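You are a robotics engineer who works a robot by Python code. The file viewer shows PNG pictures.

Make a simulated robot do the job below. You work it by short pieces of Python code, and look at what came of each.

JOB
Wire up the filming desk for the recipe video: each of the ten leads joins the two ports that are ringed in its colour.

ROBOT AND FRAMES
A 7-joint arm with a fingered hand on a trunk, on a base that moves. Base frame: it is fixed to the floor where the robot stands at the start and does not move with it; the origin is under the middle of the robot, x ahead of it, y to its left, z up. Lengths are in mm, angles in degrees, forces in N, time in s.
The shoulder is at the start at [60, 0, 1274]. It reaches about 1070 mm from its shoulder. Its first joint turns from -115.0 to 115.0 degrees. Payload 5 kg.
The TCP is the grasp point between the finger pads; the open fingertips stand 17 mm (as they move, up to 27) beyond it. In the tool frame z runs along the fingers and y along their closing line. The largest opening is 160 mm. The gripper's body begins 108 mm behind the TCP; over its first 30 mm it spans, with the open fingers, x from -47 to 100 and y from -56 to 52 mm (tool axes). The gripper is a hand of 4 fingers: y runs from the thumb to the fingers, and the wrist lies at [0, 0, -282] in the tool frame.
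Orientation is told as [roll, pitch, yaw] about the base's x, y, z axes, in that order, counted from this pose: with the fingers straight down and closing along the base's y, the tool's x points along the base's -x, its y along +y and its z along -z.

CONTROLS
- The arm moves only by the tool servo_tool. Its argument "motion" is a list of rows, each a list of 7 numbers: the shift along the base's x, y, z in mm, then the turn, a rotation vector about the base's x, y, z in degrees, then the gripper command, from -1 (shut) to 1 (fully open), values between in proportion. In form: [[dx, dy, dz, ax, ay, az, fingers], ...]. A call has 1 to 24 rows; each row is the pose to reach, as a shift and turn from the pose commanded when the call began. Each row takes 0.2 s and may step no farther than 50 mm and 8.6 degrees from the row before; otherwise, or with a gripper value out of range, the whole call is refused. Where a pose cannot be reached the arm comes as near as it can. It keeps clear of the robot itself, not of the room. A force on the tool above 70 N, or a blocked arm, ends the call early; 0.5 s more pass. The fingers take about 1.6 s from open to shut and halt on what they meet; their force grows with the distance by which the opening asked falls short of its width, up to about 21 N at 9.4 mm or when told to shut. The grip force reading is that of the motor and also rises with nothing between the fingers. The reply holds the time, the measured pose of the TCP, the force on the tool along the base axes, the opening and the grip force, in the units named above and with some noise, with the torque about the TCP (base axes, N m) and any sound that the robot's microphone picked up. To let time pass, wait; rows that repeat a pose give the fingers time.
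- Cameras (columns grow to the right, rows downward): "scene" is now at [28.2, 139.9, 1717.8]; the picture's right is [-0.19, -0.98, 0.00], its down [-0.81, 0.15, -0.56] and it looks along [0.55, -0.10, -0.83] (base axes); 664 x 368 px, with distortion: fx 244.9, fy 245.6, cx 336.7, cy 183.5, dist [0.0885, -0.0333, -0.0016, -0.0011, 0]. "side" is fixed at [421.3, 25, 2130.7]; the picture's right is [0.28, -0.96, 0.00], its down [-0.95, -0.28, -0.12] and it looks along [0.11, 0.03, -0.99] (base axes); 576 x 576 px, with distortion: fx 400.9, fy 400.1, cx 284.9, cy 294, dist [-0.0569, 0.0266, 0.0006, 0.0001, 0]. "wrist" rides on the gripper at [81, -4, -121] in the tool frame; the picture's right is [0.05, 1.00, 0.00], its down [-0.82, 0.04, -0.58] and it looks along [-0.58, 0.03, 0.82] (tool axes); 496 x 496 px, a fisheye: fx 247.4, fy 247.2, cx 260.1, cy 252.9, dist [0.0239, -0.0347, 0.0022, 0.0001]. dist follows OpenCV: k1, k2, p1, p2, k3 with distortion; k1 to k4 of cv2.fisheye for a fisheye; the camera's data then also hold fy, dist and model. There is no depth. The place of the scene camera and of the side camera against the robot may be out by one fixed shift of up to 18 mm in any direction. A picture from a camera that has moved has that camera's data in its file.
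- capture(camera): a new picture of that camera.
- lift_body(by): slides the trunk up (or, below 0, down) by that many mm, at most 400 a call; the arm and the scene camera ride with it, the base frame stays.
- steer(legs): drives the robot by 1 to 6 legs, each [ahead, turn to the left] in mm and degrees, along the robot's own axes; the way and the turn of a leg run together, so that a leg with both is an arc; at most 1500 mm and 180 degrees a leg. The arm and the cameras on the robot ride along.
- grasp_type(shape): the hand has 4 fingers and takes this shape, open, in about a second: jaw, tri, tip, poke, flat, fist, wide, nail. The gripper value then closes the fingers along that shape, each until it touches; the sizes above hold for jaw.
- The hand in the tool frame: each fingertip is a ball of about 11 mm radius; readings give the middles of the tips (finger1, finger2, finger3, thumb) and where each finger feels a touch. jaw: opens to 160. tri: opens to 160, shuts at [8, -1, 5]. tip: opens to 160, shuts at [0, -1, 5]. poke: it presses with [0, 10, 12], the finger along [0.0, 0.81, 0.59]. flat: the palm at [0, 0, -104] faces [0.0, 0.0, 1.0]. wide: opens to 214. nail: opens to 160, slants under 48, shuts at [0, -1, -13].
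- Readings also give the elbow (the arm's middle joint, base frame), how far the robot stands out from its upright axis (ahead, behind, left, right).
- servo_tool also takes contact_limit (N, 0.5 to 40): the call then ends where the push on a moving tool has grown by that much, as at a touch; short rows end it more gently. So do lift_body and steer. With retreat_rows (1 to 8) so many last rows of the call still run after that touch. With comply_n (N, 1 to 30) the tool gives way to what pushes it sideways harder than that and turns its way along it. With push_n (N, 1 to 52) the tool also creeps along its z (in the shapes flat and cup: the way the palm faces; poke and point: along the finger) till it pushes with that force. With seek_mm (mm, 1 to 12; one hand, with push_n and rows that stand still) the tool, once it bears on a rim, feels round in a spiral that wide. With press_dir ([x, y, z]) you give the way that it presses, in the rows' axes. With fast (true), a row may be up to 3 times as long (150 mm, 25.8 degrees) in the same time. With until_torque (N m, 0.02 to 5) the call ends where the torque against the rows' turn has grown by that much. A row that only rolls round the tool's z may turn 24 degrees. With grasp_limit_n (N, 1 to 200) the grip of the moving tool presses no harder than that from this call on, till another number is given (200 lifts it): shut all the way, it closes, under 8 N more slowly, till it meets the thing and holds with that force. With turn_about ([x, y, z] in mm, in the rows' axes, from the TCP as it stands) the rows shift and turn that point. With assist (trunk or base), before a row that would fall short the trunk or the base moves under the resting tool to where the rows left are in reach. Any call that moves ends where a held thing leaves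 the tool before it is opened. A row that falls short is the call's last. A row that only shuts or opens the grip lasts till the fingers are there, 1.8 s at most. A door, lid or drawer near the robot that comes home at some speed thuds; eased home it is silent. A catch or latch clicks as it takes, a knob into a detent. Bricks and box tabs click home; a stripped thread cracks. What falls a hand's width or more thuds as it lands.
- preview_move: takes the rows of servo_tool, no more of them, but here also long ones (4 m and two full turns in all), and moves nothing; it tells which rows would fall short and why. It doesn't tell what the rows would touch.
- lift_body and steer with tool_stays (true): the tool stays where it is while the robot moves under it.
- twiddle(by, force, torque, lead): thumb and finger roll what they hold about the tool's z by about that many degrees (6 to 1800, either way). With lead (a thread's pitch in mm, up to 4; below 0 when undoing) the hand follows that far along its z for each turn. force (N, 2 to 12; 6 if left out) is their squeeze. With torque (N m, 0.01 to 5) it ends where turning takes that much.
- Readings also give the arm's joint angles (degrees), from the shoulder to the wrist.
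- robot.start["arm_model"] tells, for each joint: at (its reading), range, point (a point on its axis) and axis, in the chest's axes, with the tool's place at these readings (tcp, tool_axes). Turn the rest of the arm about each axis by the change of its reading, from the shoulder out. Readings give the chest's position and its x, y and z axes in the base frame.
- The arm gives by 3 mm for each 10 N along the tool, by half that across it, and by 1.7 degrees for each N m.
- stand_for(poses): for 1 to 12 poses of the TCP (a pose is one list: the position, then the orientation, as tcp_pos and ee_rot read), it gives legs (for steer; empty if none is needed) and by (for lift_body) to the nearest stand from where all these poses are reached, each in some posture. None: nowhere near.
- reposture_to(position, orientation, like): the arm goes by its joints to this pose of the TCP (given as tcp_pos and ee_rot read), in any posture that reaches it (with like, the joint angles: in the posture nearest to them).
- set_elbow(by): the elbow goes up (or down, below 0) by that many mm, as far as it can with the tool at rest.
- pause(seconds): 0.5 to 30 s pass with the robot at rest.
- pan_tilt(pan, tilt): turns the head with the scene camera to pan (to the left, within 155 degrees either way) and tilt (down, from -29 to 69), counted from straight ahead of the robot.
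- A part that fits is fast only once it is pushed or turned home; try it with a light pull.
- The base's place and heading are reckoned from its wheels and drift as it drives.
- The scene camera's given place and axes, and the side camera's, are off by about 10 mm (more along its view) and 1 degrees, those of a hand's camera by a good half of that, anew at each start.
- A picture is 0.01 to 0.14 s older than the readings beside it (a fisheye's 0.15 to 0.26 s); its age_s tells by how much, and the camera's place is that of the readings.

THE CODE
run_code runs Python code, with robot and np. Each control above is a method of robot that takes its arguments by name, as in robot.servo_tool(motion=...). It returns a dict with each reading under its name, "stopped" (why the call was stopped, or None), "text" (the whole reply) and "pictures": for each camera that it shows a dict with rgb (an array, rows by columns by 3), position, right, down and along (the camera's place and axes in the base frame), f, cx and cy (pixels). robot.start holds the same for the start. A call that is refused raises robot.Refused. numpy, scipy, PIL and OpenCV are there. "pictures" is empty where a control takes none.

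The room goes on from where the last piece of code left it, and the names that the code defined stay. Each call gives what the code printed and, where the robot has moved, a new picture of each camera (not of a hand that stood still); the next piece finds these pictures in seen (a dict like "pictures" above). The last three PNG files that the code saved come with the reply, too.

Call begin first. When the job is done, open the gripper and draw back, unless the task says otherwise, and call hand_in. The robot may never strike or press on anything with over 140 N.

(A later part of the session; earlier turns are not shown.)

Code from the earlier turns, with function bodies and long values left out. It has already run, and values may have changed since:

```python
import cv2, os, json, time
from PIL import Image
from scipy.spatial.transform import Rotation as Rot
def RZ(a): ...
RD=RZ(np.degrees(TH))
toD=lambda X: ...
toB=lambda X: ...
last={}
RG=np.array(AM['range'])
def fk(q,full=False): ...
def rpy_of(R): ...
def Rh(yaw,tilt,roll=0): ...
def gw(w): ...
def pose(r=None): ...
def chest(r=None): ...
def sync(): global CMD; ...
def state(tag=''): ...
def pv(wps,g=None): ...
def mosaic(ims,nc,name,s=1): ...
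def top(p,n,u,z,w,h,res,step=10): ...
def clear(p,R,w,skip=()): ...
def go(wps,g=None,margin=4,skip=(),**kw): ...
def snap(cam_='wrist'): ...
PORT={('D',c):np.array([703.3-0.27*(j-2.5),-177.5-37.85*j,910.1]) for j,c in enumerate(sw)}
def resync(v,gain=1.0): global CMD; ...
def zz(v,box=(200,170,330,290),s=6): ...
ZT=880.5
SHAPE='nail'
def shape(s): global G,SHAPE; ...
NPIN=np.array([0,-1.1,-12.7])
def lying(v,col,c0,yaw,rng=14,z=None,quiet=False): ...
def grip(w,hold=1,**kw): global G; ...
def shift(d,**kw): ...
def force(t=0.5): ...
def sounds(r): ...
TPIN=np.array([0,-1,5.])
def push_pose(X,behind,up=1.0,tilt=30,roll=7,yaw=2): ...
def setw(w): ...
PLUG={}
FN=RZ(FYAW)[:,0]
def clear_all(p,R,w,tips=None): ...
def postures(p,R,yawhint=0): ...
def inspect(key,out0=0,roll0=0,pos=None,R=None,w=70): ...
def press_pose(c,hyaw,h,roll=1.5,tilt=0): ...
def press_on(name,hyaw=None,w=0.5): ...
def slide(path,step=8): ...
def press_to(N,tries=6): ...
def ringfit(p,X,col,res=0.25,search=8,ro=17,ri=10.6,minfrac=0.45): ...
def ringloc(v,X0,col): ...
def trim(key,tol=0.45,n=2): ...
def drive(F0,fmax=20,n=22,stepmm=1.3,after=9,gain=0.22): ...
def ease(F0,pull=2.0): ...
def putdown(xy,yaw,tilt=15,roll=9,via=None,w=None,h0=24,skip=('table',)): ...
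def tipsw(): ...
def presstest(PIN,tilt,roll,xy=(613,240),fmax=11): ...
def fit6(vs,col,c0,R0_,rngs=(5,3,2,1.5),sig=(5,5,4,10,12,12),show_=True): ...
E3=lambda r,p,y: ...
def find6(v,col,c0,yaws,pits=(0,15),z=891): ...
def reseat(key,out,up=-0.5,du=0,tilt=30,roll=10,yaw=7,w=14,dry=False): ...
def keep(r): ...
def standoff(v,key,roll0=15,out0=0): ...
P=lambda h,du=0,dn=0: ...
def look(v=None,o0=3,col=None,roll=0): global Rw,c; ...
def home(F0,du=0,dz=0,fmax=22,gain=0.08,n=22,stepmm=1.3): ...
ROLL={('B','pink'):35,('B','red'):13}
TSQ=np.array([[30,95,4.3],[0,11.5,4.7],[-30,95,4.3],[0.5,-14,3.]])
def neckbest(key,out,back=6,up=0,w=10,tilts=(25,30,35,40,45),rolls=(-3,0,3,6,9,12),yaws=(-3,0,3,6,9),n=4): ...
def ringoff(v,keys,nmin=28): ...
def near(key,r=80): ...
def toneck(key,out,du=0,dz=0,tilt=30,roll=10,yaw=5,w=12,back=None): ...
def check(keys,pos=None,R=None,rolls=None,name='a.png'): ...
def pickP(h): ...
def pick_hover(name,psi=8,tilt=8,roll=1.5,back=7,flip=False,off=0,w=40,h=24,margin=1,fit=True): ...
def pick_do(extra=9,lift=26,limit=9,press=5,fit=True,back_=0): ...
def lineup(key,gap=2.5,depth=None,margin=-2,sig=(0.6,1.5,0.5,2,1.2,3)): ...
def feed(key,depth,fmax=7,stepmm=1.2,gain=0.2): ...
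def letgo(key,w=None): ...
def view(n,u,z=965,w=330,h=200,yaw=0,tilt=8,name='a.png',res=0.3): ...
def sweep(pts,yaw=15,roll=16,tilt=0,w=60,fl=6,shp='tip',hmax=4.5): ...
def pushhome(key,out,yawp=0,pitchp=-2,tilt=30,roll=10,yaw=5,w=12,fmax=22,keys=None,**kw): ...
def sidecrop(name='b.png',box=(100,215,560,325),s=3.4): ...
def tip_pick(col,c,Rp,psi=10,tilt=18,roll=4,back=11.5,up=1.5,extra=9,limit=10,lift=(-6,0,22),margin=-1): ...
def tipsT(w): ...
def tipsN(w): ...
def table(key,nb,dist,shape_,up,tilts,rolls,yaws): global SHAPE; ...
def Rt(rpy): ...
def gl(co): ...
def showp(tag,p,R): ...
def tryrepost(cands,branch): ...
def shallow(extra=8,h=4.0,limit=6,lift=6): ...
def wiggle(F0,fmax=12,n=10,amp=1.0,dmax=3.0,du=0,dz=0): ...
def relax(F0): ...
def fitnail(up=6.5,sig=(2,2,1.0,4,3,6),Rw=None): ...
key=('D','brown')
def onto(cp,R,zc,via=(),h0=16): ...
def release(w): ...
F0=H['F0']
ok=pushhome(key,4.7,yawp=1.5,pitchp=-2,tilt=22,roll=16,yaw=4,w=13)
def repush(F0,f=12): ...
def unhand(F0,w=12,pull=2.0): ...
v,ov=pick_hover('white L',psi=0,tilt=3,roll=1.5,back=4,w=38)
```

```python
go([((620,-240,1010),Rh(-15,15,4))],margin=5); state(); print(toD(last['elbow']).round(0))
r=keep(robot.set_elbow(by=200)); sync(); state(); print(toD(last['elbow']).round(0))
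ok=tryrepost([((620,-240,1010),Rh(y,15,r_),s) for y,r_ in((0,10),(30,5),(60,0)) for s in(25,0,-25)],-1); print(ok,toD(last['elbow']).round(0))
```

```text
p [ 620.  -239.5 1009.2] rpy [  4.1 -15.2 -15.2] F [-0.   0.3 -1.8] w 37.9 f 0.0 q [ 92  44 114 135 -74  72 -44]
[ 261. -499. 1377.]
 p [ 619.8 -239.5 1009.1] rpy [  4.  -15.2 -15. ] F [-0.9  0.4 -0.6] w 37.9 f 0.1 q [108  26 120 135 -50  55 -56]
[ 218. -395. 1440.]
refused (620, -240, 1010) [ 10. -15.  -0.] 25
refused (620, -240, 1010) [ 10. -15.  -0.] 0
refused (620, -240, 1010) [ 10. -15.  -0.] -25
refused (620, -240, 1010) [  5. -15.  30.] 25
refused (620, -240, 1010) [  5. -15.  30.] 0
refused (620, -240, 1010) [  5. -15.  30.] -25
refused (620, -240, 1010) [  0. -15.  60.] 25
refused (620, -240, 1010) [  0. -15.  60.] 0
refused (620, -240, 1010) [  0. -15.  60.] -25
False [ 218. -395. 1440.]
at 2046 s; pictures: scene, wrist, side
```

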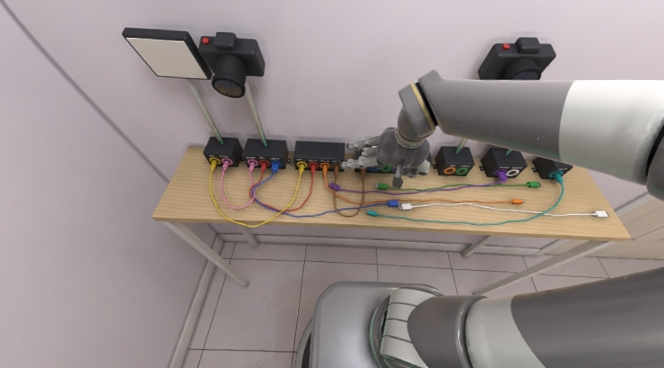

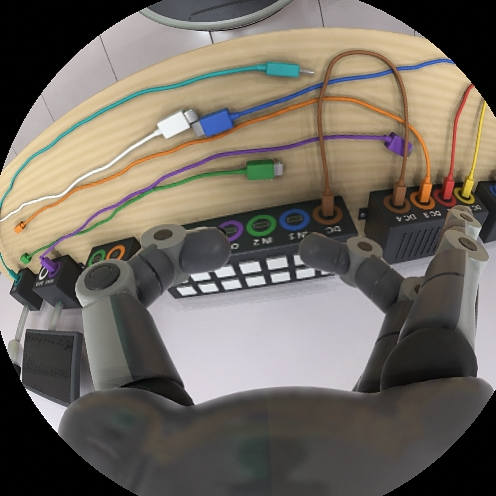

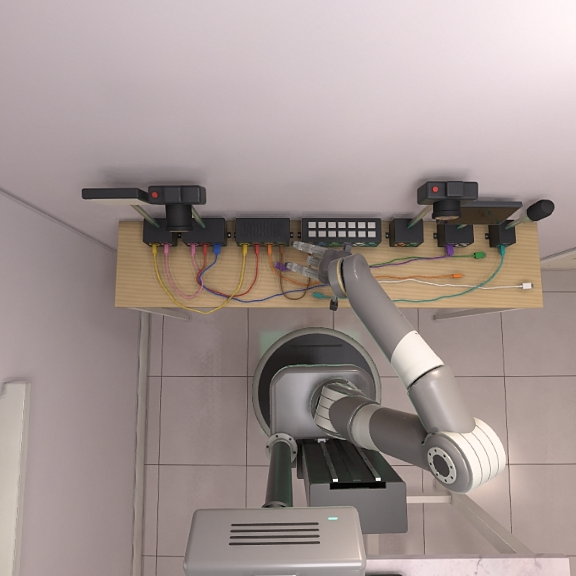

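```python
cp,cR=chest()
def FK(q):
    p,R,pts,axs=fk(np.array(q,float),True); return cp+cR@p,cR@R,cp+pts@cR.T
def jpath(q0,q1,w=40):
    p0,p1=FK(q0)[0],FK(q1)[0]; dev=0; sink=0; cl=(99,)
    for t in np.linspace(0,1,25):
        p,R,pts=FK(np.array(q0)*(1-t)+np.array(q1)*t); d=p1-p0; s=np.clip((p-p0)@d/max(d@d,1e-6),0,1)
        dev=max(dev,np.linalg.norm(p-p0-s*d)); sink=max(sink,min(p0[2],p1[2])-p[2]); c_=clear(p,R,w,()); cl=min(cl,c_)
    return round(dev),round(sink),cl
def mq(q): return np.minimum(q-RG[:,0],RG[:,1]-q).min()
res=[]
for P_ in((600,-100,1000),(620,-50,990),(600,0,1000),(560,0,1010),(560,-450,1000),(600,-330,990),(560,50,1000)):
    for y,t,ro in((0,25,0),(0,20,20),(-30,25,0),(30,25,10),(0,30,10),(30,20,20),(-20,20,20)):
        o=postures(np.array(P_,float),Rh(y,t,ro))
        for a in o:
            for b in o:
                if a[1]==1 and b[1]==-1 and a[0]==b[0] and min(mq(a[2]),mq(b[2]))>4 and abs(a[2][5])<42 and b[2][4]<0:
                    res.append((jpath(a[2],b[2]),P_,(y,t,ro),a[0],a[2].round(0),b[2].round(0)))
res=[r for r in res if r[0][0]<185 and r[0][1]<45]; res.sort(key=lambda r:-r[0][2][0])
for r in res[:10]: print(r)
```

```text
((153, 4, (75.1, 'th', 'D')), (600, -100, 1000), (0, 20, 20), 0, array([  -9.,  -13.,   -0.,  143.,   24.,   36., -119.]), array([  -9.,  -13.,    0.,  143., -137.,  -36.,   79.]))
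((139, 2, (74.0, 'th', 'D')), (600, -100, 1000), (0, 20, 20), -25, array([ -36.,  -14.,  -25.,  143.,   13.,   33., -107.]), array([ -36.,  -14.,  -25.,  143., -151.,  -33.,   90.]))
((171, 8, (64.1, 'f3', 'wall')), (600, -100, 1000), (0, 20, 20), 25, array([  19.,  -14.,   25.,  143.,   32.,   41., -130.]), array([  19.,  -14.,   25.,  143., -126.,  -41.,   72.]))
((122, 0, (63.5, 'f3', 'lens1')), (560, 50, 1000), (30, 25, 10), 0, array([ -37.,   -7.,   -0.,  137.,    9.,   29., -106.]), array([ -37.,   -8.,    0.,  137., -156.,  -29.,   89.]))
((158, 3, (62.8, 'th', 'wall')), (600, -100, 1000), (30, 25, 10), -25, array([ -35.,  -12.,  -25.,  141.,   14.,   38., -140.]), array([ -35.,  -12.,  -25.,  141., -146.,  -38.,   59.]))
((170, 6, (58.8, 'th', 'wall')), (600, -100, 1000), (30, 25, 10), 0, array([  -7.,  -11.,   -0.,  141.,   23.,   41., -150.]), array([  -7.,  -11.,    0.,  141., -136.,  -41.,   51.]))
((165, 3, (58.3, 'f3', 'poleE')), (560, -450, 1000), (0, 25, 0), -25, array([  18.,  -12.,  -25.,  140.,   11.,   40., -158.]), array([  18.,  -12.,  -25.,  140., -149.,  -40.,   42.]))
((128, 0, (58.0, 'f3', 'lens1')), (560, 50, 1000), (30, 25, 10), 25, array([ -10.,   -8.,   25.,  137.,   17.,   30., -114.]), array([ -10.,   -8.,   25.,  137., -147.,  -30.,   81.]))
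((153, 6, (55.4, 'f3', 'wall')), (620, -50, 990), (0, 20, 20), 50, array([  36.,  -11.,   50.,  139.,   37.,   37., -124.]), array([  36.,  -11.,   50.,  139., -124.,  -36.,   75.]))
((136, 3, (55.0, 'th', 'D')), (620, -50, 990), (0, 20, 20), 25, array([   9.,   -7.,   25.,  139.,   29.,   32., -115.]), array([   9.,   -7.,   25.,  139., -134.,  -32.,   81.]))
at 2046 s; pictures: none, as the robot has not moved
```

```python
qa,qb=res[0][4],res[0][5]; P_=np.array([600,-100,1000.]); Rq=Rh(0,20,20)
go([(P_,Rq)],margin=5); state(); q0=np.array(last['joint angles']); print(jpath(q0,qa))
def rp(p,R,q):
    r=keep(robot.reposture_to(position=[float(x) for x in toB(p)],orientation=[float(x) for x in rpy_of(RD@R)],like=[float(x) for x in q])); sounds(r); keep(robot.pause(seconds=0.5)); sync(); state('repost')
j=jpath(q0,qa)
if j[2][0]>25 and j[0]<190:
    rp(P_,Rq,qa); q0=np.array(last['joint angles']); j=jpath(q0,qb); print(j)
    if j[2][0]>25 and j[0]<190: rp(P_,Rq,qb)
```

```text
p [ 600.4  -99.4 1000. ] rpy [ 19.9 -19.7  -0.3] F [ 0.6 -0.4  0.2] w 38.2 f 0.1 q [ 91  38 116 142 -53  41 -49]
(159, 133, (-17.5, 'th', 'table'))
at 2047 s; pictures: scene, wrist, side
```

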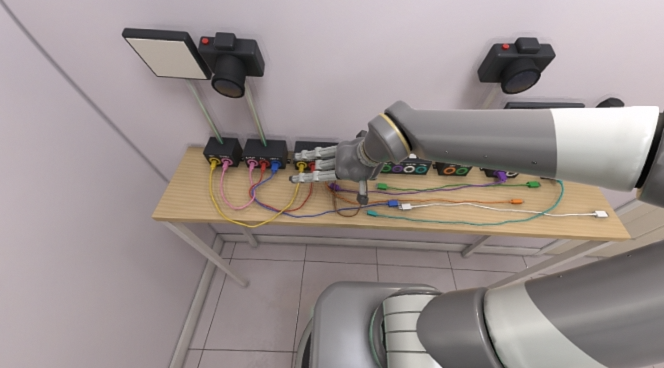

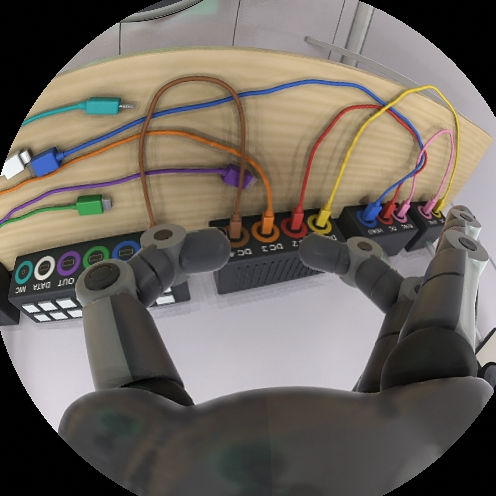

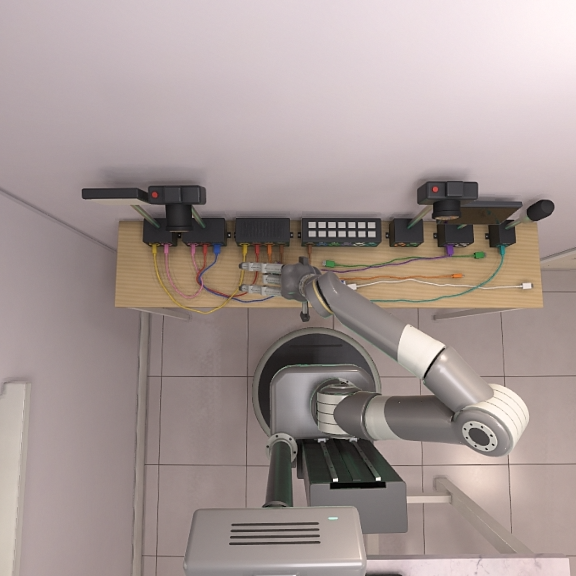

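```python
state(); print(last.get('elbow'), toD(np.array(last['elbow'])) if 'elbow' in last else None)
q0=np.array(last['joint angles']); p,R=pose()
def selfmotion(q0,steps=60,d=3.0,sgn=1):
    q=q0.copy(); pT,RT,_=FK(q0); out=[q.copy()]; nprev=None
    def err(q):
        p,R,_=FK(q); return np.r_[p-pT,300*Rot.from_matrix(R@RT.T).as_rotvec()]
    for s in range(steps):
        J=np.array([(err(q+0.01*np.eye(7)[i])-err(q))/0.01 for i in range(7)]).T
        n=np.linalg.svd(J)[2][-1]
        if nprev is None: n*=sgn*np.sign(n[2])
        elif n@nprev<0: n=-n
        nprev=n; q=q+d*n
        for k in range(3):
            J=np.array([(err(q+0.01*np.eye(7)[i])-err(q))/0.01 for i in range(7)]).T
            q=q-np.linalg.pinv(J)@err(q)
        out.append(q.copy())
    return out
S_=selfmotion(q0,steps=40,d=6,sgn=-1)
for q in S_[::2]: print(q.round(0).astype(int),round(mq(q)),FK(q)[2][3].round(0))
```

```text
p [ 600.4  -99.4 1000. ] rpy [ 19.9 -19.7  -0.3] F [ 0.6 -0.4  0.2] w 38.2 f 0.1 q [ 91  38 116 142 -53  41 -49]
[387.2, -374.1, 1399.8] [ 267.79 -467.08 1399.8 ]
[ 91  38 116 142 -53  41 -49] 5 [ 267. -466. 1400.]
[ 87  43 115 142 -61  45 -44] 5 [ 283. -490. 1380.]
[ 84  48 115 142 -69  51 -40] 5 [ 302. -512. 1356.]
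[ 80  54 115 142 -76  57 -38] 5 [ 322. -533. 1327.]
[ 77  60 115 142 -83  64 -36] 5 [ 344. -550. 1294.]
[ 74  66 116 142 -89  71 -36] 5 [ 367. -563. 1259.]
[ 71  72 117 142 -95  79 -36] 5 [ 389. -570. 1223.]
[  68   78  118  142 -101   87  -37] 5 [ 411. -572. 1186.]
[  64   83  119  142 -107   95  -39] 5 [ 432. -569. 1150.]
[  61   89  121  142 -113  103  -41] 5 [ 451. -562. 1115.]
[  58   93  123  142 -119  111  -44] 5 [ 468. -551. 1083.]
[  55   98  125  142 -125  119  -48] 5 [ 483. -538. 1054.]
[  52  102  127  142 -131  126  -52] 5 [ 495. -523. 1028.]
[  49  105  129  142 -138  134  -57] 5 [ 505. -507. 1006.]
[  47  108  131  142 -144  141  -62] 5 [ 514. -492.  987.]
[  44  111  133  142 -151  148  -67] 5 [ 520. -477.  972.]
[  42  113  135  142 -158  155  -73] 5 [ 525. -465.  960.]
[  41  114  136  142 -165  162  -80] -1 [ 529. -455.  951.]
[  39  115  137  142 -172  169  -86] -8 [ 531. -448.  945.]
[  39  116  138  142 -179  176  -93] -15 [ 532. -444.  942.]
[  39  116  138  142 -186  183 -100] -22 [ 532. -443.  942.]
at 2047 s; pictures: none, as the robot has not moved
```

```python
S_=selfmotion(q0,steps=70,d=6,sgn=1)
for q in S_[::2]: print(q.round(0).astype(int),round(mq(q)),FK(q)[2][3].round(0))
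```

```text
[ 91  38 116 142 -53  41 -49] 5 [ 267. -466. 1400.]
[ 94  34 118 142 -45  37 -55] 5 [ 254. -444. 1417.]
[ 98  30 120 142 -37  35 -61] 5 [ 243. -422. 1429.]
[102  27 122 142 -29  33 -68] 5 [ 233. -401. 1440.]
[107  24 125 142 -21  32 -74] 5 [ 225. -381. 1448.]
[112  21 129 142 -14  31 -81] 0 [ 218. -363. 1454.]
[117  19 133 142  -7  31 -87] -5 [ 212. -345. 1459.]
[124  17 138 142  -1  31 -93] -12 [ 207. -328. 1463.]
[131  16 144 142   5  32 -99] -19 [ 203. -313. 1466.]
[ 138   14  150  142   10   33 -104] -26 [ 199. -299. 1468.]
[ 146   13  157  142   14   33 -108] -34 [ 196. -286. 1470.]
[ 154   13  164  142   17   34 -112] -42 [ 194. -273. 1470.]
[ 162   12  172  142   20   35 -115] -50 [ 191. -262. 1471.]
[ 170   12  179  142   23   36 -118] -58 [ 189. -250. 1471.]
[ 179   12  187  142   26   38 -121] -67 [ 188. -239. 1471.]
[ 187   13  194  142   28   39 -124] -75 [ 186. -227. 1471.]
[ 195   13  202  142   31   40 -127] -83 [ 184. -214. 1470.]
[ 204   14  209  142   33   42 -131] -92 [ 183. -200. 1468.]
[ 212   16  216  142   36   44 -134] -100 [ 181. -184. 1466.]
[ 220   18  223  142   39   47 -138] -108 [ 180. -165. 1462.]
[ 228   20  229  142   42   50 -142] -116 [ 180. -142. 1457.]
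[ 235   24  235  142   44   54 -147] -123 [ 180. -114. 1448.]
[ 242   28  239  142   47   60 -152] -130 [ 182.  -82. 1435.]
[ 247   33  242  142   49   66 -157] -135 [ 186.  -47. 1418.]
[ 252   39  244  142   50   74 -162] -140 [ 193.  -12. 1396.]
[ 257   45  245  142   50   82 -167] -145 [ 203.   21. 1369.]
[ 261   51  245  142   50   90 -172] -149 [ 216.   51. 1339.]
[ 264   57  245  142   49   98 -177] -152 [ 230.   77. 1307.]
[ 267   63  245  142   48  107 -182] -155 [ 246.   97. 1274.]
[ 270   69  244  142   46  115 -187] -158 [ 263.  112. 1241.]
[ 273   74  243  142   43  124 -192] -161 [ 280.  123. 1210.]
[ 275   78  242  142   39  132 -198] -163 [ 295.  129. 1181.]
[ 277   82  241  142   35  141 -204] -165 [ 310.  132. 1155.]
[ 279   86  240  142   30  149 -210] -167 [ 322.  133. 1134.]
[ 281   88  239  142   25  156 -217] -169 [ 332.  132. 1117.]
[ 282   90  238  142   18  164 -224] -170 [ 340.  131. 1105.]
at 2047 s; pictures: none, as the robot has not moved
```

```python
for p_,R_ in [((600,0,1000),Rh(0,10,0)),((600,100,990),Rh(0,10,0)),((600,100,990),Rh(0,20,20)),((600,200,990),Rh(10,10,10)),((620,-50,975),Rh(0,10,0)),((620,-250,975),Rh(0,5,0))]:
    showp(str(p_)+str(rpy_of(R_).round(0)),np.array(p_,float),R_)
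```

```text
(600, 0, 1000)[  0. -10.   0.]
    -50 1 22 [-85, 4, -50, 122, -18, 55, -66]
    -50 -1 -5 [-85, 4, -50, 122, -169, -55, 143]
    -25 1 21 [-61, 3, -25, 122, -21, 55, -64]
    -25 -1 -8 [-61, 3, -25, 122, -172, -55, 145]
    0 1 21 [-37, 3, 0, 122, -23, 55, -62]
    0 -1 -10 [-37, 3, 0, 122, -174, -55, 147]
    25 1 21 [-12, 3, 25, 122, -25, 56, -61]
    25 -1 -11 [-12, 3, 25, 122, -175, -56, 149]
    50 1 22 [12, 4, 50, 122, -28, 56, -59]
    50 -1 -14 [12, 4, 50, 122, -178, -56, 151]
(600, 100, 990)[  0. -10.   0.]
    -50 1 23 [-89, 18, -50, 112, -6, 58, -68]
    -50 -1 9 [-89, 18, -50, 112, -155, -58, 142]
    -25 1 32 [-68, 14, -25, 112, -17, 57, -59]
    -25 -1 -3 [-68, 14, -25, 112, -167, -57, 152]
    0 1 30 [-46, 12, 0, 112, -25, 58, -53]
    0 -1 -10 [-46, 12, 0, 112, -174, -58, 158]
    25 1 32 [-24, 14, 25, 112, -33, 59, -47]
    25 -1 -15 [-24, 14, 25, 112, 179, -59, 165]
    50 1 36 [-3, 18, 50, 112, -44, 63, -39]
    50 -1 -6 [-3, 18, 50, 112, 170, -62, 174]
(600, 100, 990)[ 20. -20.  -0.]
    -50 1 21 [-90, 3, -50, 130, 8, 24, -70]
    -50 -1 4 [-90, 3, -50, 130, -160, -24, 122]
    -25 1 20 [-65, 2, -25, 130, 4, 24, -66]
    -25 -1 0 [-65, 2, -25, 130, -164, -24, 126]
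    0 1 20 [-41, 2, 0, 130, 1, 24, -64]
    0 -1 -3 [-41, 2, 0, 130, -167, -24, 128]
    25 1 20 [-16, 2, 25, 130, -2, 24, -61]
    25 -1 -6 [-16, 2, 25, 130, -170, -24, 131]
    50 1 21 [8, 3, 50, 130, -6, 24, -58]
    50 -1 -10 [8, 3, 50, 130, -174, -24, 134]
(600, 200, 990)[ 10. -10.  10.]
    -50 1 23 [-89, 25, -50, 105, 15, 56, -89]
    -50 -1 23 [-89, 25, -50, 105, -136, -56, 121]
    -25 1 37 [-70, 19, -25, 105, 1, 52, -76]
    -25 -1 12 [-70, 19, -25, 105, -152, -52, 131]
    0 1 36 [-49, 18, 0, 105, -11, 51, -66]
    0 -1 -1 [-49, 18, 0, 105, -165, -51, 141]
    25 1 37 [-28, 19, 25, 105, -24, 51, -57]
    25 -1 -13 [-28, 19, 25, 105, -177, -51, 150]
    50 1 43 [-8, 25, 50, 105, -40, 55, -45]
    50 -1 -5 [-8, 25, 50, 105, 169, -55, 164]
(620, -50, 975)[  0. -10.   0.]
    -50 1 23 [-77, 5, -50, 126, -14, 49, -74]
    -50 -1 -5 [-77, 5, -50, 126, -169, -49, 132]
    -25 1 22 [-53, 4, -25, 126, -18, 49, -70]
    -25 -1 -8 [-53, 4, -25, 126, -172, -49, 135]
    0 1 21 [-29, 3, 0, 126, -20, 50, -68]
    0 -1 -10 [-29, 3, 0, 126, -174, -50, 138]
    25 1 22 [-5, 4, 25, 126, -23, 50, -66]
    25 -1 -13 [-5, 4, 25, 126, -177, -50, 140]
    50 1 23 [19, 5, 50, 126, -26, 50, -63]
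    50 -1 -16 [19, 5, 50, 126, -180, -50, 143]
(620, -250, 975)[ 0. -5.  0.]
    -50 1 17 [-49, -1, -50, 130, -15, 54, -104]
    -50 -1 -3 [-49, -1, -50, 130, -167, -54, 104]
    -25 1 17 [-23, -1, -25, 130, -15, 54, -105]
    -25 -1 -2 [-23, -1, -25, 130, -166, -54, 104]
    0 1 17 [2, -1, 0, 130, -14, 54, -105]
    0 -1 -2 [2, -1, 0, 130, -166, -54, 103]
    25 1 17 [27, -1, 25, 130, -14, 54, -106]
    25 -1 -1 [27, -1, 25, 130, -165, -54, 103]
    50 1 17 [52, -1, 50, 130, -13, 54, -106]
    50 -1 0 [52, -1, 50, 130, -164, -54, 102]
at 2047 s; pictures: none, as the robot has not moved
```

```python
go([((590,170,1000),Rh(10,10,5))],margin=10); state()
r=keep(robot.set_elbow(by=200)); print(r['text'][:300]); sync(); state()
```

```text
p [591.9 168.  999.8] rpy [ 4.8 -9.6  9.7] F [-0.1 -0.1  0.4] w 38.2 f 0.0 q [  6  32  71 106 -61  69 -37]
clock: 2050.4
tcp_pos: [520.9, 327.1, 999.4]
ee_rot: [5.1, -9.8, 26.0]
wrist_force: [0.0, -0.2, 0.3]
moment: [-0.03, -0.01, 0.03]
grip_width: 38.2
finger_force: 0.2
shape: nail
fingertips: [[30.6, 125.2, -15.3], [-0.5, 30.3, -11.4], [-29.5, 122.5, -12.8], [0.0, -32.0, -13.9]]
joint angles: [-11.3, 1
 p [591.4 169.2 999.4] rpy [ 5.1 -9.8  9.8] F [-0.1 -0.2  0.3] w 38.2 f 0.2 q [-11  20  45 106 -38  59 -49]
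at 2050 s; pictures: scene, wrist, side
```

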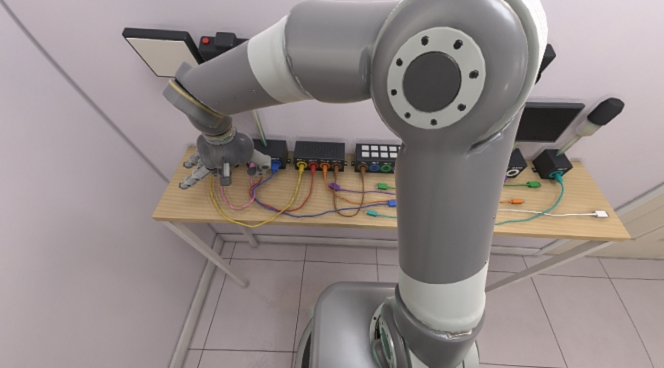

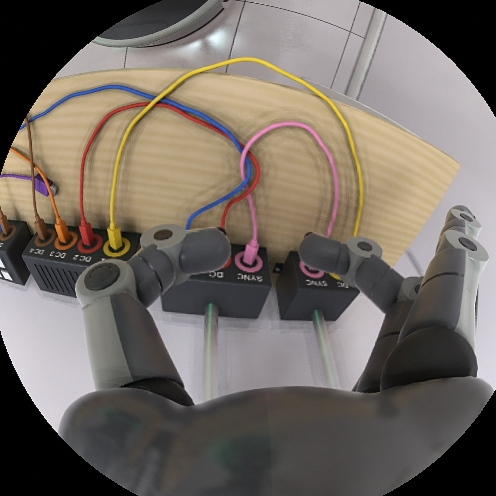

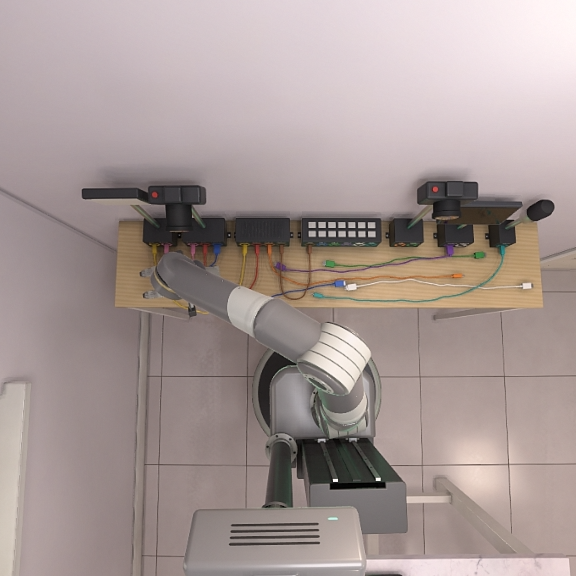

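```python
r=keep(robot.set_elbow(by=100)); sync(); state()
go([((600,-100,1000),Rh(0,20,20))],margin=10); state()
q=np.array(last['joint angles']); print(jpath(q,[-9,-13,0,143,24,36,-119]))
showp('here',*pose())
```

```text
p [ 591.   168.8 1000.4] rpy [ 5.1 -9.7  9.8] F [-0.5 -0.3 -0.6] w 38.2 f 0.0 q [-22  17  32 106 -31  57 -54]
 p [600.9 -98.2 999.6] rpy [ 20.4 -20.1   0. ] F [-1.4 -0.  -0.4] w 38.2 f 0.1 q [  -3  -12    5  142   26   37 -122]
(0, 0, (98.2, 'th', 'rDbrown'))
here
    -50 1 -2 [-66, -20, -50, 142, -9, 30, -86]
    -50 -1 -9 [-66, -20, -50, 142, -173, -30, 110]
    -25 1 5 [-36, -13, -25, 142, 15, 33, -109]
    -25 -1 5 [-36, -13, -25, 142, -149, -33, 88]
    0 1 6 [-9, -12, 0, 142, 25, 36, -121]
    0 -1 6 [-9, -12, 0, 142, -136, -36, 78]
    25 1 5 [19, -13, 25, 142, 33, 41, -130]
    25 -1 5 [19, -13, 25, 142, -126, -41, 71]
    50 1 -2 [49, -20, 50, 142, 43, 50, -144]
    50 -1 -2 [49, -20, 50, 142, -111, -50, 62]
at 2053 s; pictures: scene, wrist, side
```

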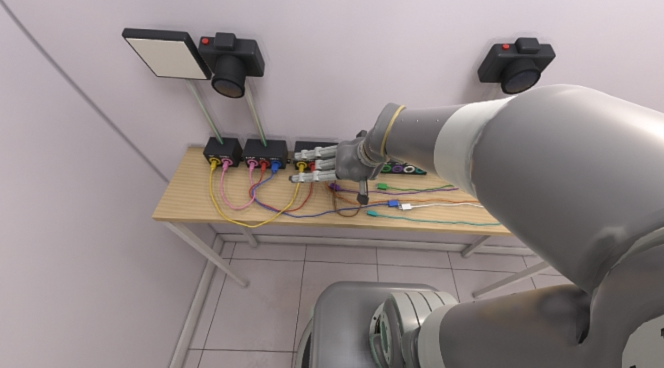

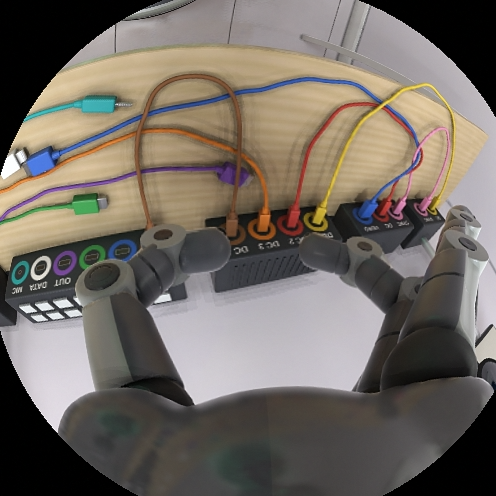

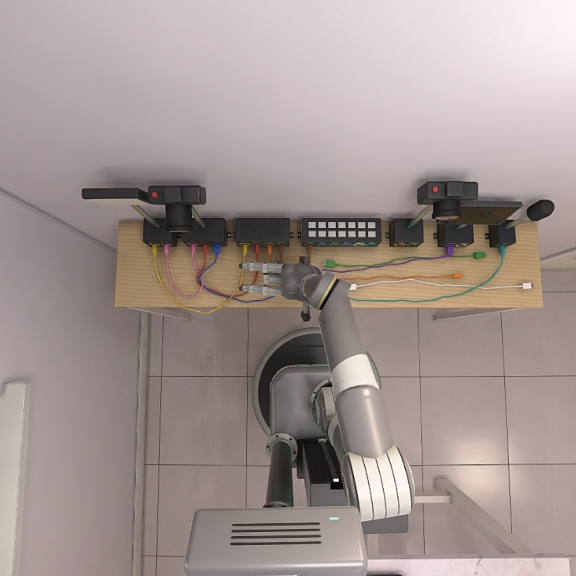

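```python
q=np.array(last['joint angles']); qb=[-9,-12,0,142,-136,-36,78]
print(jpath(q,qb))
d_,s_,c_=jpath(q,qb)
assert d_<190 and s_<45 and c_[0]>40
rp(np.array([600,-100,1000.]),Rh(0,20,20),qb)
v=view(590,-275,z=970,w=330,h=200)
```

```text
(152, 5, (72.5, 'f3', 'wall'))
Traceback (most recent call last):
  File "code277", line 5, in <module>
    rp(np.array([600,-100,1000.]),Rh(0,20,20),qb)
    ~~^^^^^^^^^^^^^^^^^^^^^^^^^^^^^^^^^^^^^^^^^^^
  File "code266", line 4, in rp
    r=keep(robot.reposture_to(position=[float(x) for x in toB(p)],orientation=[float(x) for x in rpy_of(RD@R)],like=[float(x) for x in q])); sounds(r); keep(robot.pause(seconds=0.5)); sync(); state('repost')
           ~~~~~~~~~~~~~~~~~~^^^^^^^^^^^^^^^^^^^^^^^^^^^^^^^^^^^^^^^^^^^^^^^^^^^^^^^^^^^^^^^^^^^^^^^^^^^^^^^^^^^^^^^^^^^^^^^^^^^^^^^^^^^^^
Refused: it found no way there; nothing moved
at 2053 s; pictures: scene, wrist, side
```

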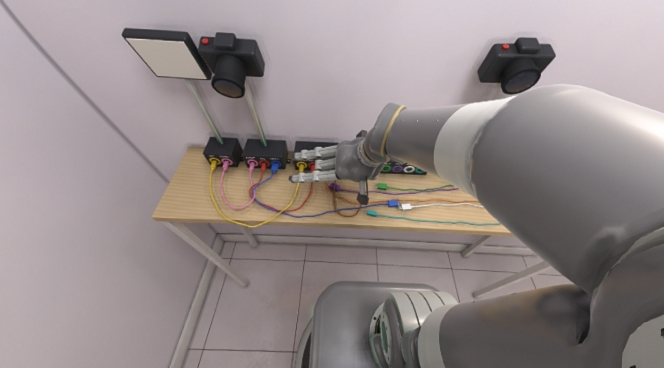

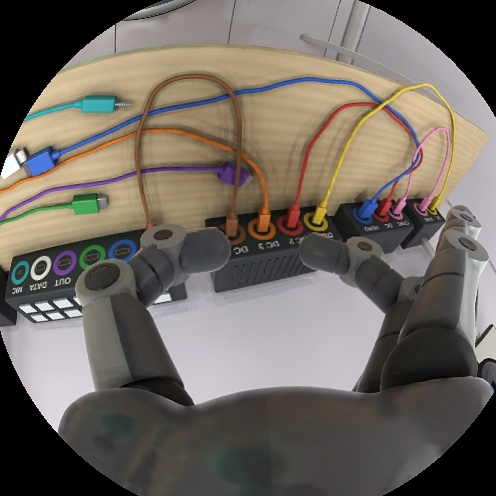

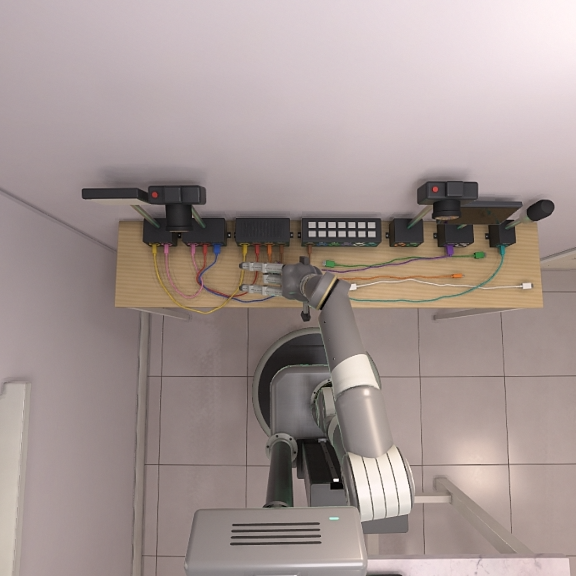

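```python
q=np.array(last['joint angles']); cands=[]
for n_ in (590,620):
  for u_ in (-250,-100,0):
    for z_ in (985,1020):
      for y_,t_,r_ in ((0,20,20),(0,10,15),(0,10,25),(30,15,15),(60,5,15),(20,20,10),(0,25,10),(60,15,5),(90,5,15),(90,15,5)):
        p_=np.array([n_,u_,z_],float); R_=Rh(y_,t_,r_)
        for o in postures(p_,R_):
            if o[1]==-1 and o[0] in (-25,0,25) and mq(o[2])>7:
                d_,s_,c_=jpath(q,o[2])
                if d_<170 and s_<30 and c_[0]>35: cands.append((d_,s_,c_,p_,(y_,t_,r_),o[2]))
cands.sort(key=lambda t:t[0])
print(len(cands))
for c in cands[:15]: print(c[0],c[1],c[2],c[3],c[4],c[5].round(0).astype(int),round(mq(c[5])))
```

```text
23
131 0 (50.5, 'f3', 'lens1') [620.   0. 985.] (0, 20, 20) [ -51   -3  -25  136 -151  -25  100] 11
132 0 (53.1, 'f3', 'lens1') [620.   0. 985.] (0, 20, 20) [ -25   -3    0  136 -147  -26   97] 11
134 0 (53.7, 'f3', 'poleB') [620.   0. 985.] (0, 20, 20) [   0   -3   25  136 -144  -27   94] 11
142 0 (46.2, 'f3', 'lens1') [590.   0. 985.] (20, 20, 10) [  -3   -5   25  136 -153  -33   91] 11
148 0 (39.8, 'f3', 'lens1') [620.   0. 985.] (20, 20, 10) [ -52   -1  -25  132 -157  -33   93] 7
149 0 (41.4, 'f3', 'lens1') [620.   0. 985.] (20, 20, 10) [ -27   -1    0  132 -156  -33   92] 8
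149 0 (45.3, 'f3', 'lens1') [620.   0. 985.] (20, 20, 10) [  -1   -1   25  132 -155  -34   91] 9
150 0 (62.3, 'th', 'D') [ 620. -100.  985.] (20, 20, 10) [ -37   -6  -25  137 -151  -37   75] 10
152 0 (61.4, 'th', 'D') [ 620. -100.  985.] (20, 20, 10) [ -11   -6    0  137 -146  -38   71] 10
154 2 (46.7, 'f3', 'lens1') [ 620. -100. 1020.] (20, 20, 10) [ -38  -10  -25  134 -155  -43   83] 8
156 0 (60.6, 'th', 'D') [ 620. -100.  985.] (20, 20, 10) [  16   -6   25  137 -141  -39   67] 10
157 3 (53.2, 'f3', 'lens1') [ 620. -100. 1020.] (20, 20, 10) [ -11   -9    0  134 -147  -45   77] 9
159 0 (43.2, 'f3', 'wall') [ 620. -250.  985.] (0, 20, 20) [  -6   -6  -25  139 -131  -47   53] 8
160 0 (52.7, 'f3', 'cam1') [ 590. -100.  985.] (0, 10, 15) [ -38   -8  -25  137 -154  -44  103] 10
161 0 (41.1, 'f3', 'wall') [ 620. -250.  985.] (0, 20, 20) [  20   -5    0  139 -127  -49   51] 8
at 2053 s; pictures: none, as the robot has not moved
```

```python
for c in sorted([c for c in cands if c[2][0]>50],key=lambda c:-c[2][0]):
    try:
        rp(c[3],Rh(*c[4]),c[5]); print('ok',c[3],c[4]); break
    except robot.Refused as e: print('refused',c[3],c[4],c[5].round(0))
```

```text
repost p [619.7 -99.3 985. ] rpy [ 10.  -20.1  20.1] F [-0.2 -0.1  0.3] w 38.2 f 0.1 q [ -37   -6  -25  137 -152  -37   75]
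ok [ 620. -100.  985.] (20, 20, 10)
at 2060 s; pictures: scene, wrist, side
```

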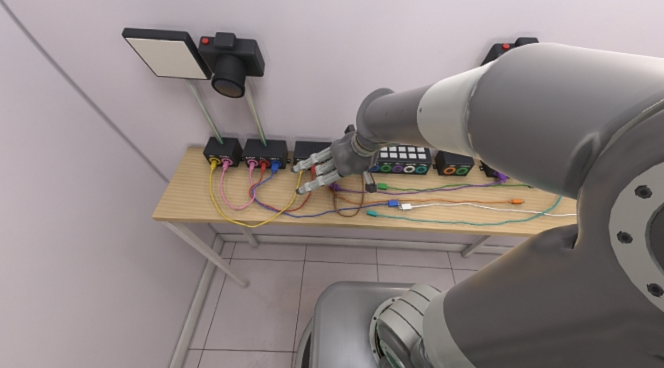

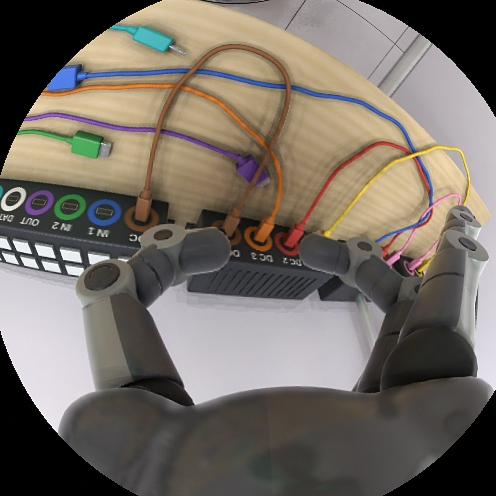

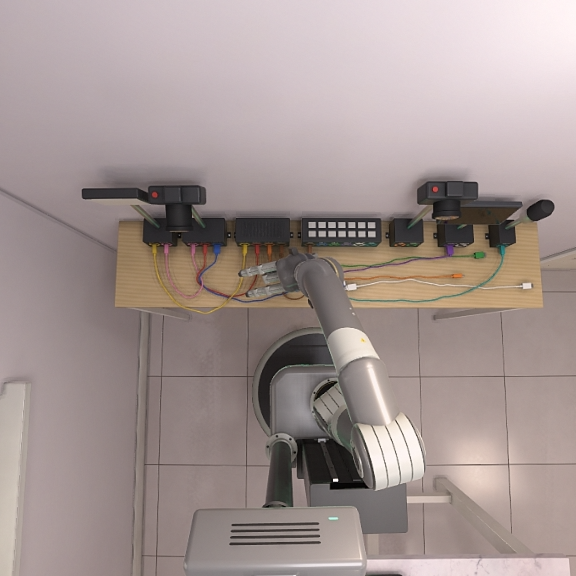

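```python
v=view(595,-275,z=970,w=360,h=210,yaw=20,tilt=8); state()
for nm,c0,y in (('blue R',(586,-269),-85),('white L',(575,-309),100),('teal L',(549,-203),72),('green L',(650,-239),82)):
    c,yaw,ov=lying(v,nm.split()[0],c0,y); PLUG[nm]=(c,yaw)
```

```text
p [ 593.9 -274.5  968.7] rpy [ 0.3 -8.1 19.8] F [ 0.3 -0.1 -0.2] w 129.7 f 0.1 q [ -11   -5  -19  136 -164  -50   73]
blue lying at [ 584.5 -269.1  886.5] yaw -85.0 cover 0.82 n 45 med 0.13
white lying at [ 573.9 -307.6  886.5] yaw 98.0 cover 0.91 n 51 med 0.2
teal lying at [ 547.7 -202.1  886.1] yaw 74.3 cover 0.83 n 46 med 0.05
green lying at [ 646.6 -241.7  886.5] yaw 80.9 cover 0.72 n 52 med 0.16
at 2064 s; pictures: scene, wrist, side, a.png
```

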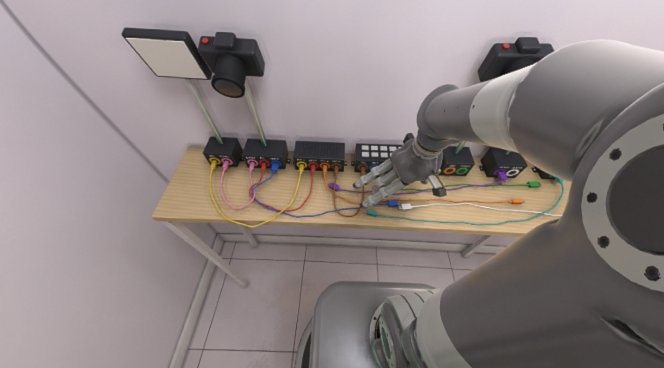

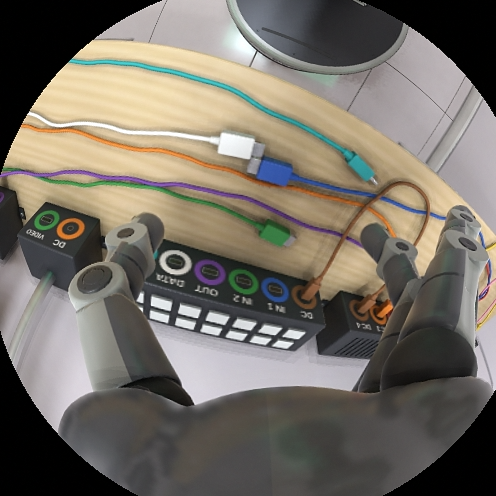

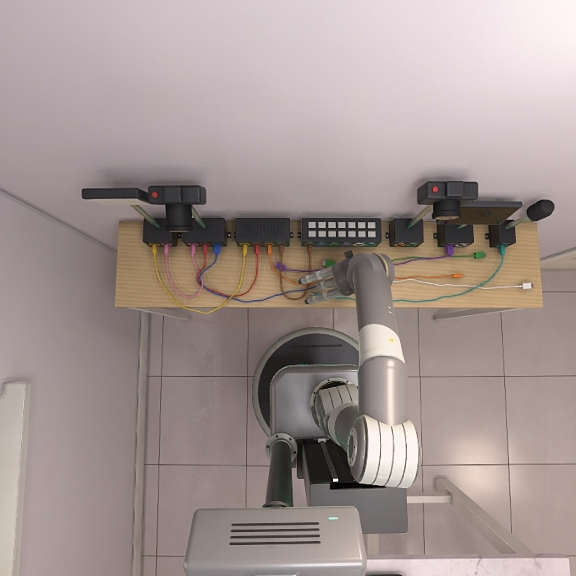

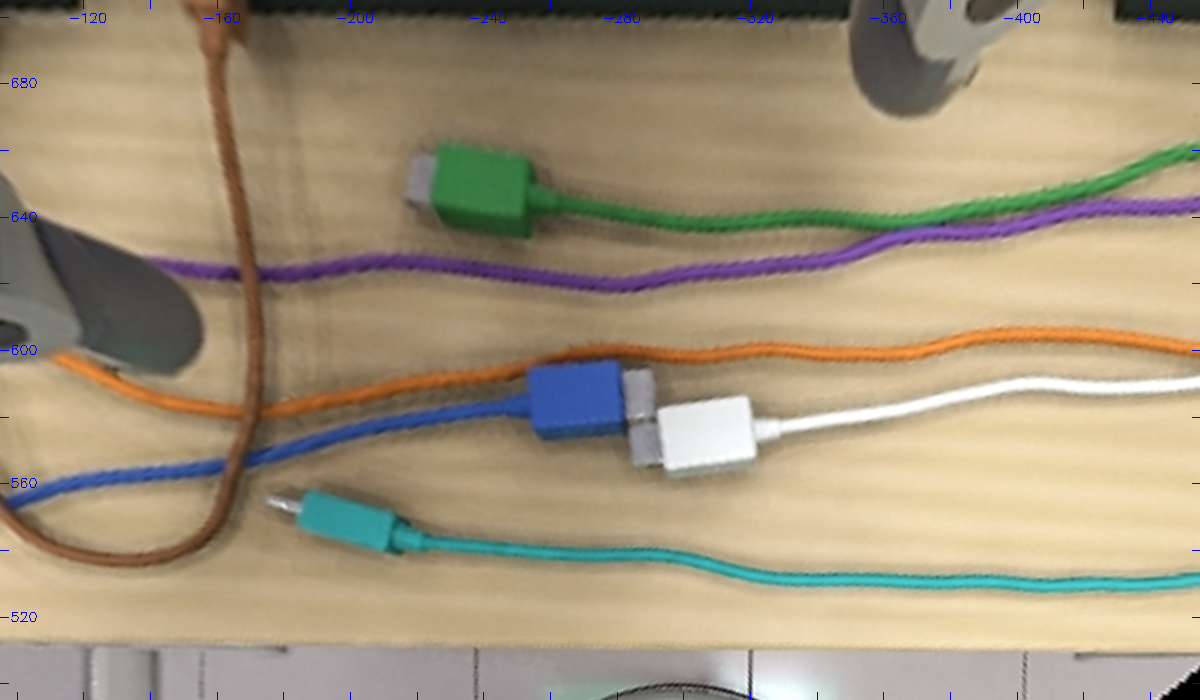

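```python
print(NPIN,TPIN)
sh_=SHAPE
cW,yW=PLUG['white L']
SHAPE='tip'
for dy in (0,6):
  for psi in (6,10):
    for roll in (5,9):
        yb=yW-180+dy; c=np.r_[cW[:2],ZT+18]; Rp=RZ(yb); R=Rh(yb+psi,28,roll); m=c+Rp@[-9.5,0,0]; p=m-R@TPIN
        po=[o for o in postures(p,R) if o[1]==-1 and o[0]==0]
        print(dy,psi,roll,clear_all(p,R,25),po[0][2].round(0).astype(int) if po else None)
SHAPE=sh_
```

```text
[  0.   -1.1 -12.7] [ 0. -1.  5.]
0 6 5 {('f3', 'D'): -4.7, ('th', 'table'): 4.9, ('f1', 'D'): 8.2, ('f2', 'table'): 8.9} [ -13    3    0  146  139  -42 -127]
0 6 9 {('f3', 'D'): -1.1, ('th', 'table'): 3.4, ('f2', 'table'): 10.4, ('f1', 'D'): 11.6} None
0 10 5 {('f3', 'D'): -3.3, ('th', 'table'): 4.9, ('f2', 'table'): 8.9} [ -12    2    0  148  136  -40 -129]
0 10 9 {('f3', 'D'): 0.4, ('th', 'table'): 3.4, ('f2', 'table'): 10.4} None
6 6 5 {('f3', 'D'): -1.4, ('th', 'table'): 4.9, ('f2', 'table'): 8.9} [ -12    1    0  149  135  -39 -131]
6 6 9 {('f3', 'D'): 2.4, ('th', 'table'): 3.4, ('f2', 'table'): 10.4} None
6 10 5 {('f3', 'D'): 0.9, ('th', 'table'): 4.9, ('f2', 'table'): 8.9} [ -11    0    0  150  132  -36 -133]
6 10 9 {('th', 'table'): 3.4, ('f3', 'D'): 4.9, ('f2', 'table'): 10.4} None
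at 2064 s; pictures: none, as the robot has not moved
```

```python
def feas(p,R):
    out={}
    for o in postures(p,R):
        if abs(o[0])<=25:
            m=mq(o[2]); out[o[1]]=max(out.get(o[1],-99),m)
    return out
sh_=SHAPE; SHAPE='tip'
for n_,u_ in ((552,-330),(575,-310),(600,-300),(600,-220),(575,-400),(552,-420)):
    s=''
    for yb in (-90,-70,-45,-20,0,30,60,90):
        c=np.r_[n_,u_,ZT+18]; R=Rh(yb+6,28,5); m=c+RZ(yb)@[-9.5,0,0]; p=m-R@TPIN
        fe=feas(p,R); cl={k:x for k,x in clear_all(p,R,25).items() if k[1]!='table'}
        s+=f" |{yb}: A{fe.get(1,-99):.0f} B{fe.get(-1,-99):.0f} c{min(cl.values()) if cl else 12:.0f}"
    print(n_,u_,s)
SHAPE=sh_
print(cp, robot.start['arm_model'])
```

```text
552 -330  |-90: A-0 B-0 c12 |-70: A-8 B-8 c12 |-45: A-14 B-14 c12 |-20: A-15 B-15 c12 |0: A-11 B-11 c12 |30: A0 B0 c12 |60: A12 B12 c12 |90: A22 B22 c12
575 -310  |-90: A4 B4 c-8 |-70: A-4 B-4 c2 |-45: A-11 B-11 c12 |-20: A-12 B-12 c12 |0: A-9 B-9 c12 |30: A1 B1 c12 |60: A13 B13 c12 |90: A24 B24 c12
600 -300  |-90: A8 B8 c-27 |-70: A0 B0 c-19 |-45: A-7 B-7 c10 |-20: A-9 B-9 c12 |0: A-6 B-6 c12 |30: A3 B3 c12 |60: A15 B15 c12 |90: A27 B27 c-3
600 -220  |-90: A13 B13 c-21 |-70: A4 B4 c-19 |-45: A-4 B-4 c9 |-20: A-9 B-99 c12 |0: A-9 B-9 c12 |30: A-2 B-2 c12 |60: A10 B10 c12 |90: A22 B22 c12
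575 -400  |-90: A3 B3 c-7 |-70: A-4 B-4 c2 |-45: A-8 B-99 c12 |-20: A-7 B-7 c12 |0: A-1 B-1 c12 |30: A10 B10 c12 |60: A22 B22 c12 |90: A33 B33 c12
552 -420  |-90: A-1 B-1 c12 |-70: A-7 B-7 c12 |-45: A-10 B-10 c12 |-20: A-7 B-7 c12 |0: A-1 B-1 c12 |30: A10 B10 c12 |60: A22 B22 c12 |90: A32 B32 c12
[ 171.95 -243.06 1084.6 ] {'at': [10.82, 16.81, -23.09, 113.67, -7.64, 59.74, -144.34], 'range': [[-112.0, 112.0], [-18.0, 155.0], [-147.0, 147.0], [2.0, 147.0], [-164.0, 164.0], [-164.0, 164.0], [-172.0, 172.0]], 'point': [[60.0, 0.0, -99.9], [59.9, 0.0, 0.1], [92.9, -6.3, 111.2], [201.1, -42.8, 359.9], [300.8, -114.2, 311.4], [464.0, -243.1, 143.5], [464.0, -243.1, 73.5]], 'axis': [[0.0, 0.0, -1.0], [0.1877, 0.9822, 0.0], [0.284, -0.0543, 0.9573], [0.5415, 0.833, -0.1134], [0.6107, -0.4825, -0.6279], [0.7037, 0.5048, -0.5001], [0.0002, 0.0, -1.0]], 'slides': [False, False, False, False, False, False, False], 'tcp': [464.1, -243.1, -138.2], 'tool_axes': [[-1.0, 0.0, -0.0002], [0.0, 1.0, 0.0], [0.0002, 0.0, -1.0]]}
at 2064 s; pictures: none, as the robot has not moved
```

```python
setw(40)
v,ov=pick_hover('white L',psi=0,tilt=3,roll=1.5,back=5,w=36)
mosaic([ov,cv2.resize(zz(v,(170,170,350,350),4),(648,648))],2,'a.png')
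```

```text
white lying at [ 572.4 -303.3  886.5] yaw 96.5 cover 0.78 n 45 med 0.44
hover p [ 575.3 -313.1  903.2] rpy [ 1.3 -2.7 98.1] F [-0.2  0.1 -0.2] w 35.1 f 0.1 q [ -10    7  -26  134 -160  -49  -15]
{}
Traceback (most recent call last):
  File "code283", line 3, in <module>
    mosaic([ov,cv2.resize(zz(v,(170,170,350,350),4),(648,648))],2,'a.png')
    ~~~~~~^^^^^^^^^^^^^^^^^^^^^^^^^^^^^^^^^^^^^^^^^^^^^^^^^^^^^^^^^^^^^^^^
  File "code13", line 11, in mosaic
    M=np.vstack([np.hstack(ims[i:i+nc]) for i in range(0,len(ims),nc)])
                 ~~~~~~~~~^^^^^^^^^^^^^
ValueError: all the input array dimensions except for the concatenation axis must match exactly, but along dimension 0, the array at index 0 has size 320 and the array at index 1 has size 648
at 2072 s; pictures: scene, wrist, side
```

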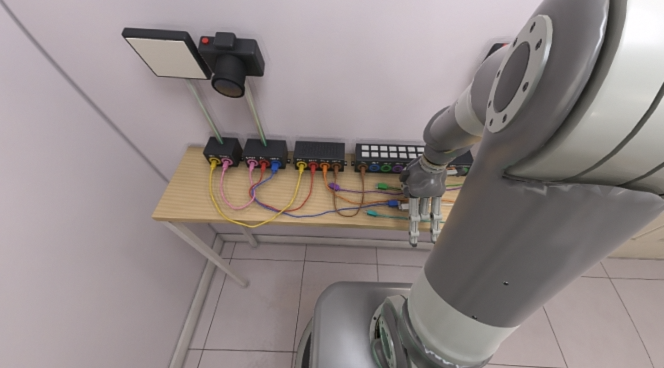

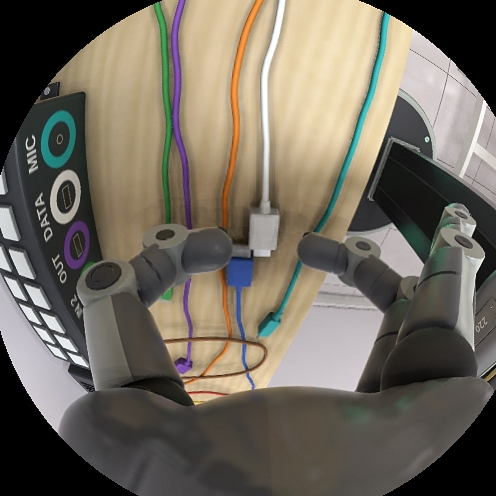

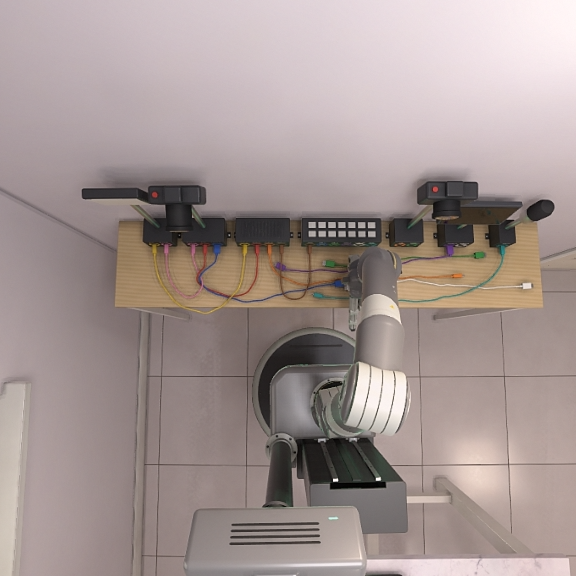

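```python
PLUG['white L']=(np.array([573.2,-307,886.5]),97.0)
ims=shallow(extra=8,h=4.0,limit=6,lift=7); im=fitnail()
mosaic(ims+[im],3,'a.png',0.7)
```

```text
pinch height 15.2 off [-4.8  1.3  9.2] [-0.2  0.2 -0.1]
shut p [ 570.8 -312.   883.3] rpy [ 1.7 -2.8 97. ] F [-0.1 -0.1  0.6] w 13.2 f 6.5 q [ -10   10  -25  136 -158  -45  -18]
   tips [[30.6, 103.7, 0.1], [0.0, 16.4, -12.0], [-30.1, 107.8, -0.5], [-0.3, -21.1, -13.9]]
   f2 at [-0.4, 8.3, -8.3] rel [-0.4 -8.1  3.7] world [ 562.8 -313.   891.9]
   th at [-0.2, -10.3, -9.1] rel [ 0.1 10.8  4.8] world [ 581.3 -310.9  892.1]
up p [ 571.3 -311.1  889. ] rpy [ 1.7 -2.8 97. ] F [ 0.3 -0.1 -0.1] w 10.7 f 6.0 q [ -10    9  -25  135 -159  -46  -17]
   tips [[30.4, 96.3, 3.5], [0.4, 15.3, -12.5], [-30.5, 99.4, 3.4], [0.0, -19.6, -14.1]]
   f2 at [-0.2, 7.8, -3.3] rel [-0.6 -7.5  9.2] world [ 563.7 -312.   892.5]
   th at [-0.1, -11.1, -3.2] rel [-0.1  8.5 10.9] world [ 582.4 -309.7  891.9]
white held: d [-1.5  1.2 -0.4  0.9  1.7  4.3] n 44 0 med 0.21 rpy [  1.    1.6 101.3] pinch [-3.7 -1.3  7. ]
skew -4.0
at 2081 s; pictures: scene, wrist, side, a.png
```

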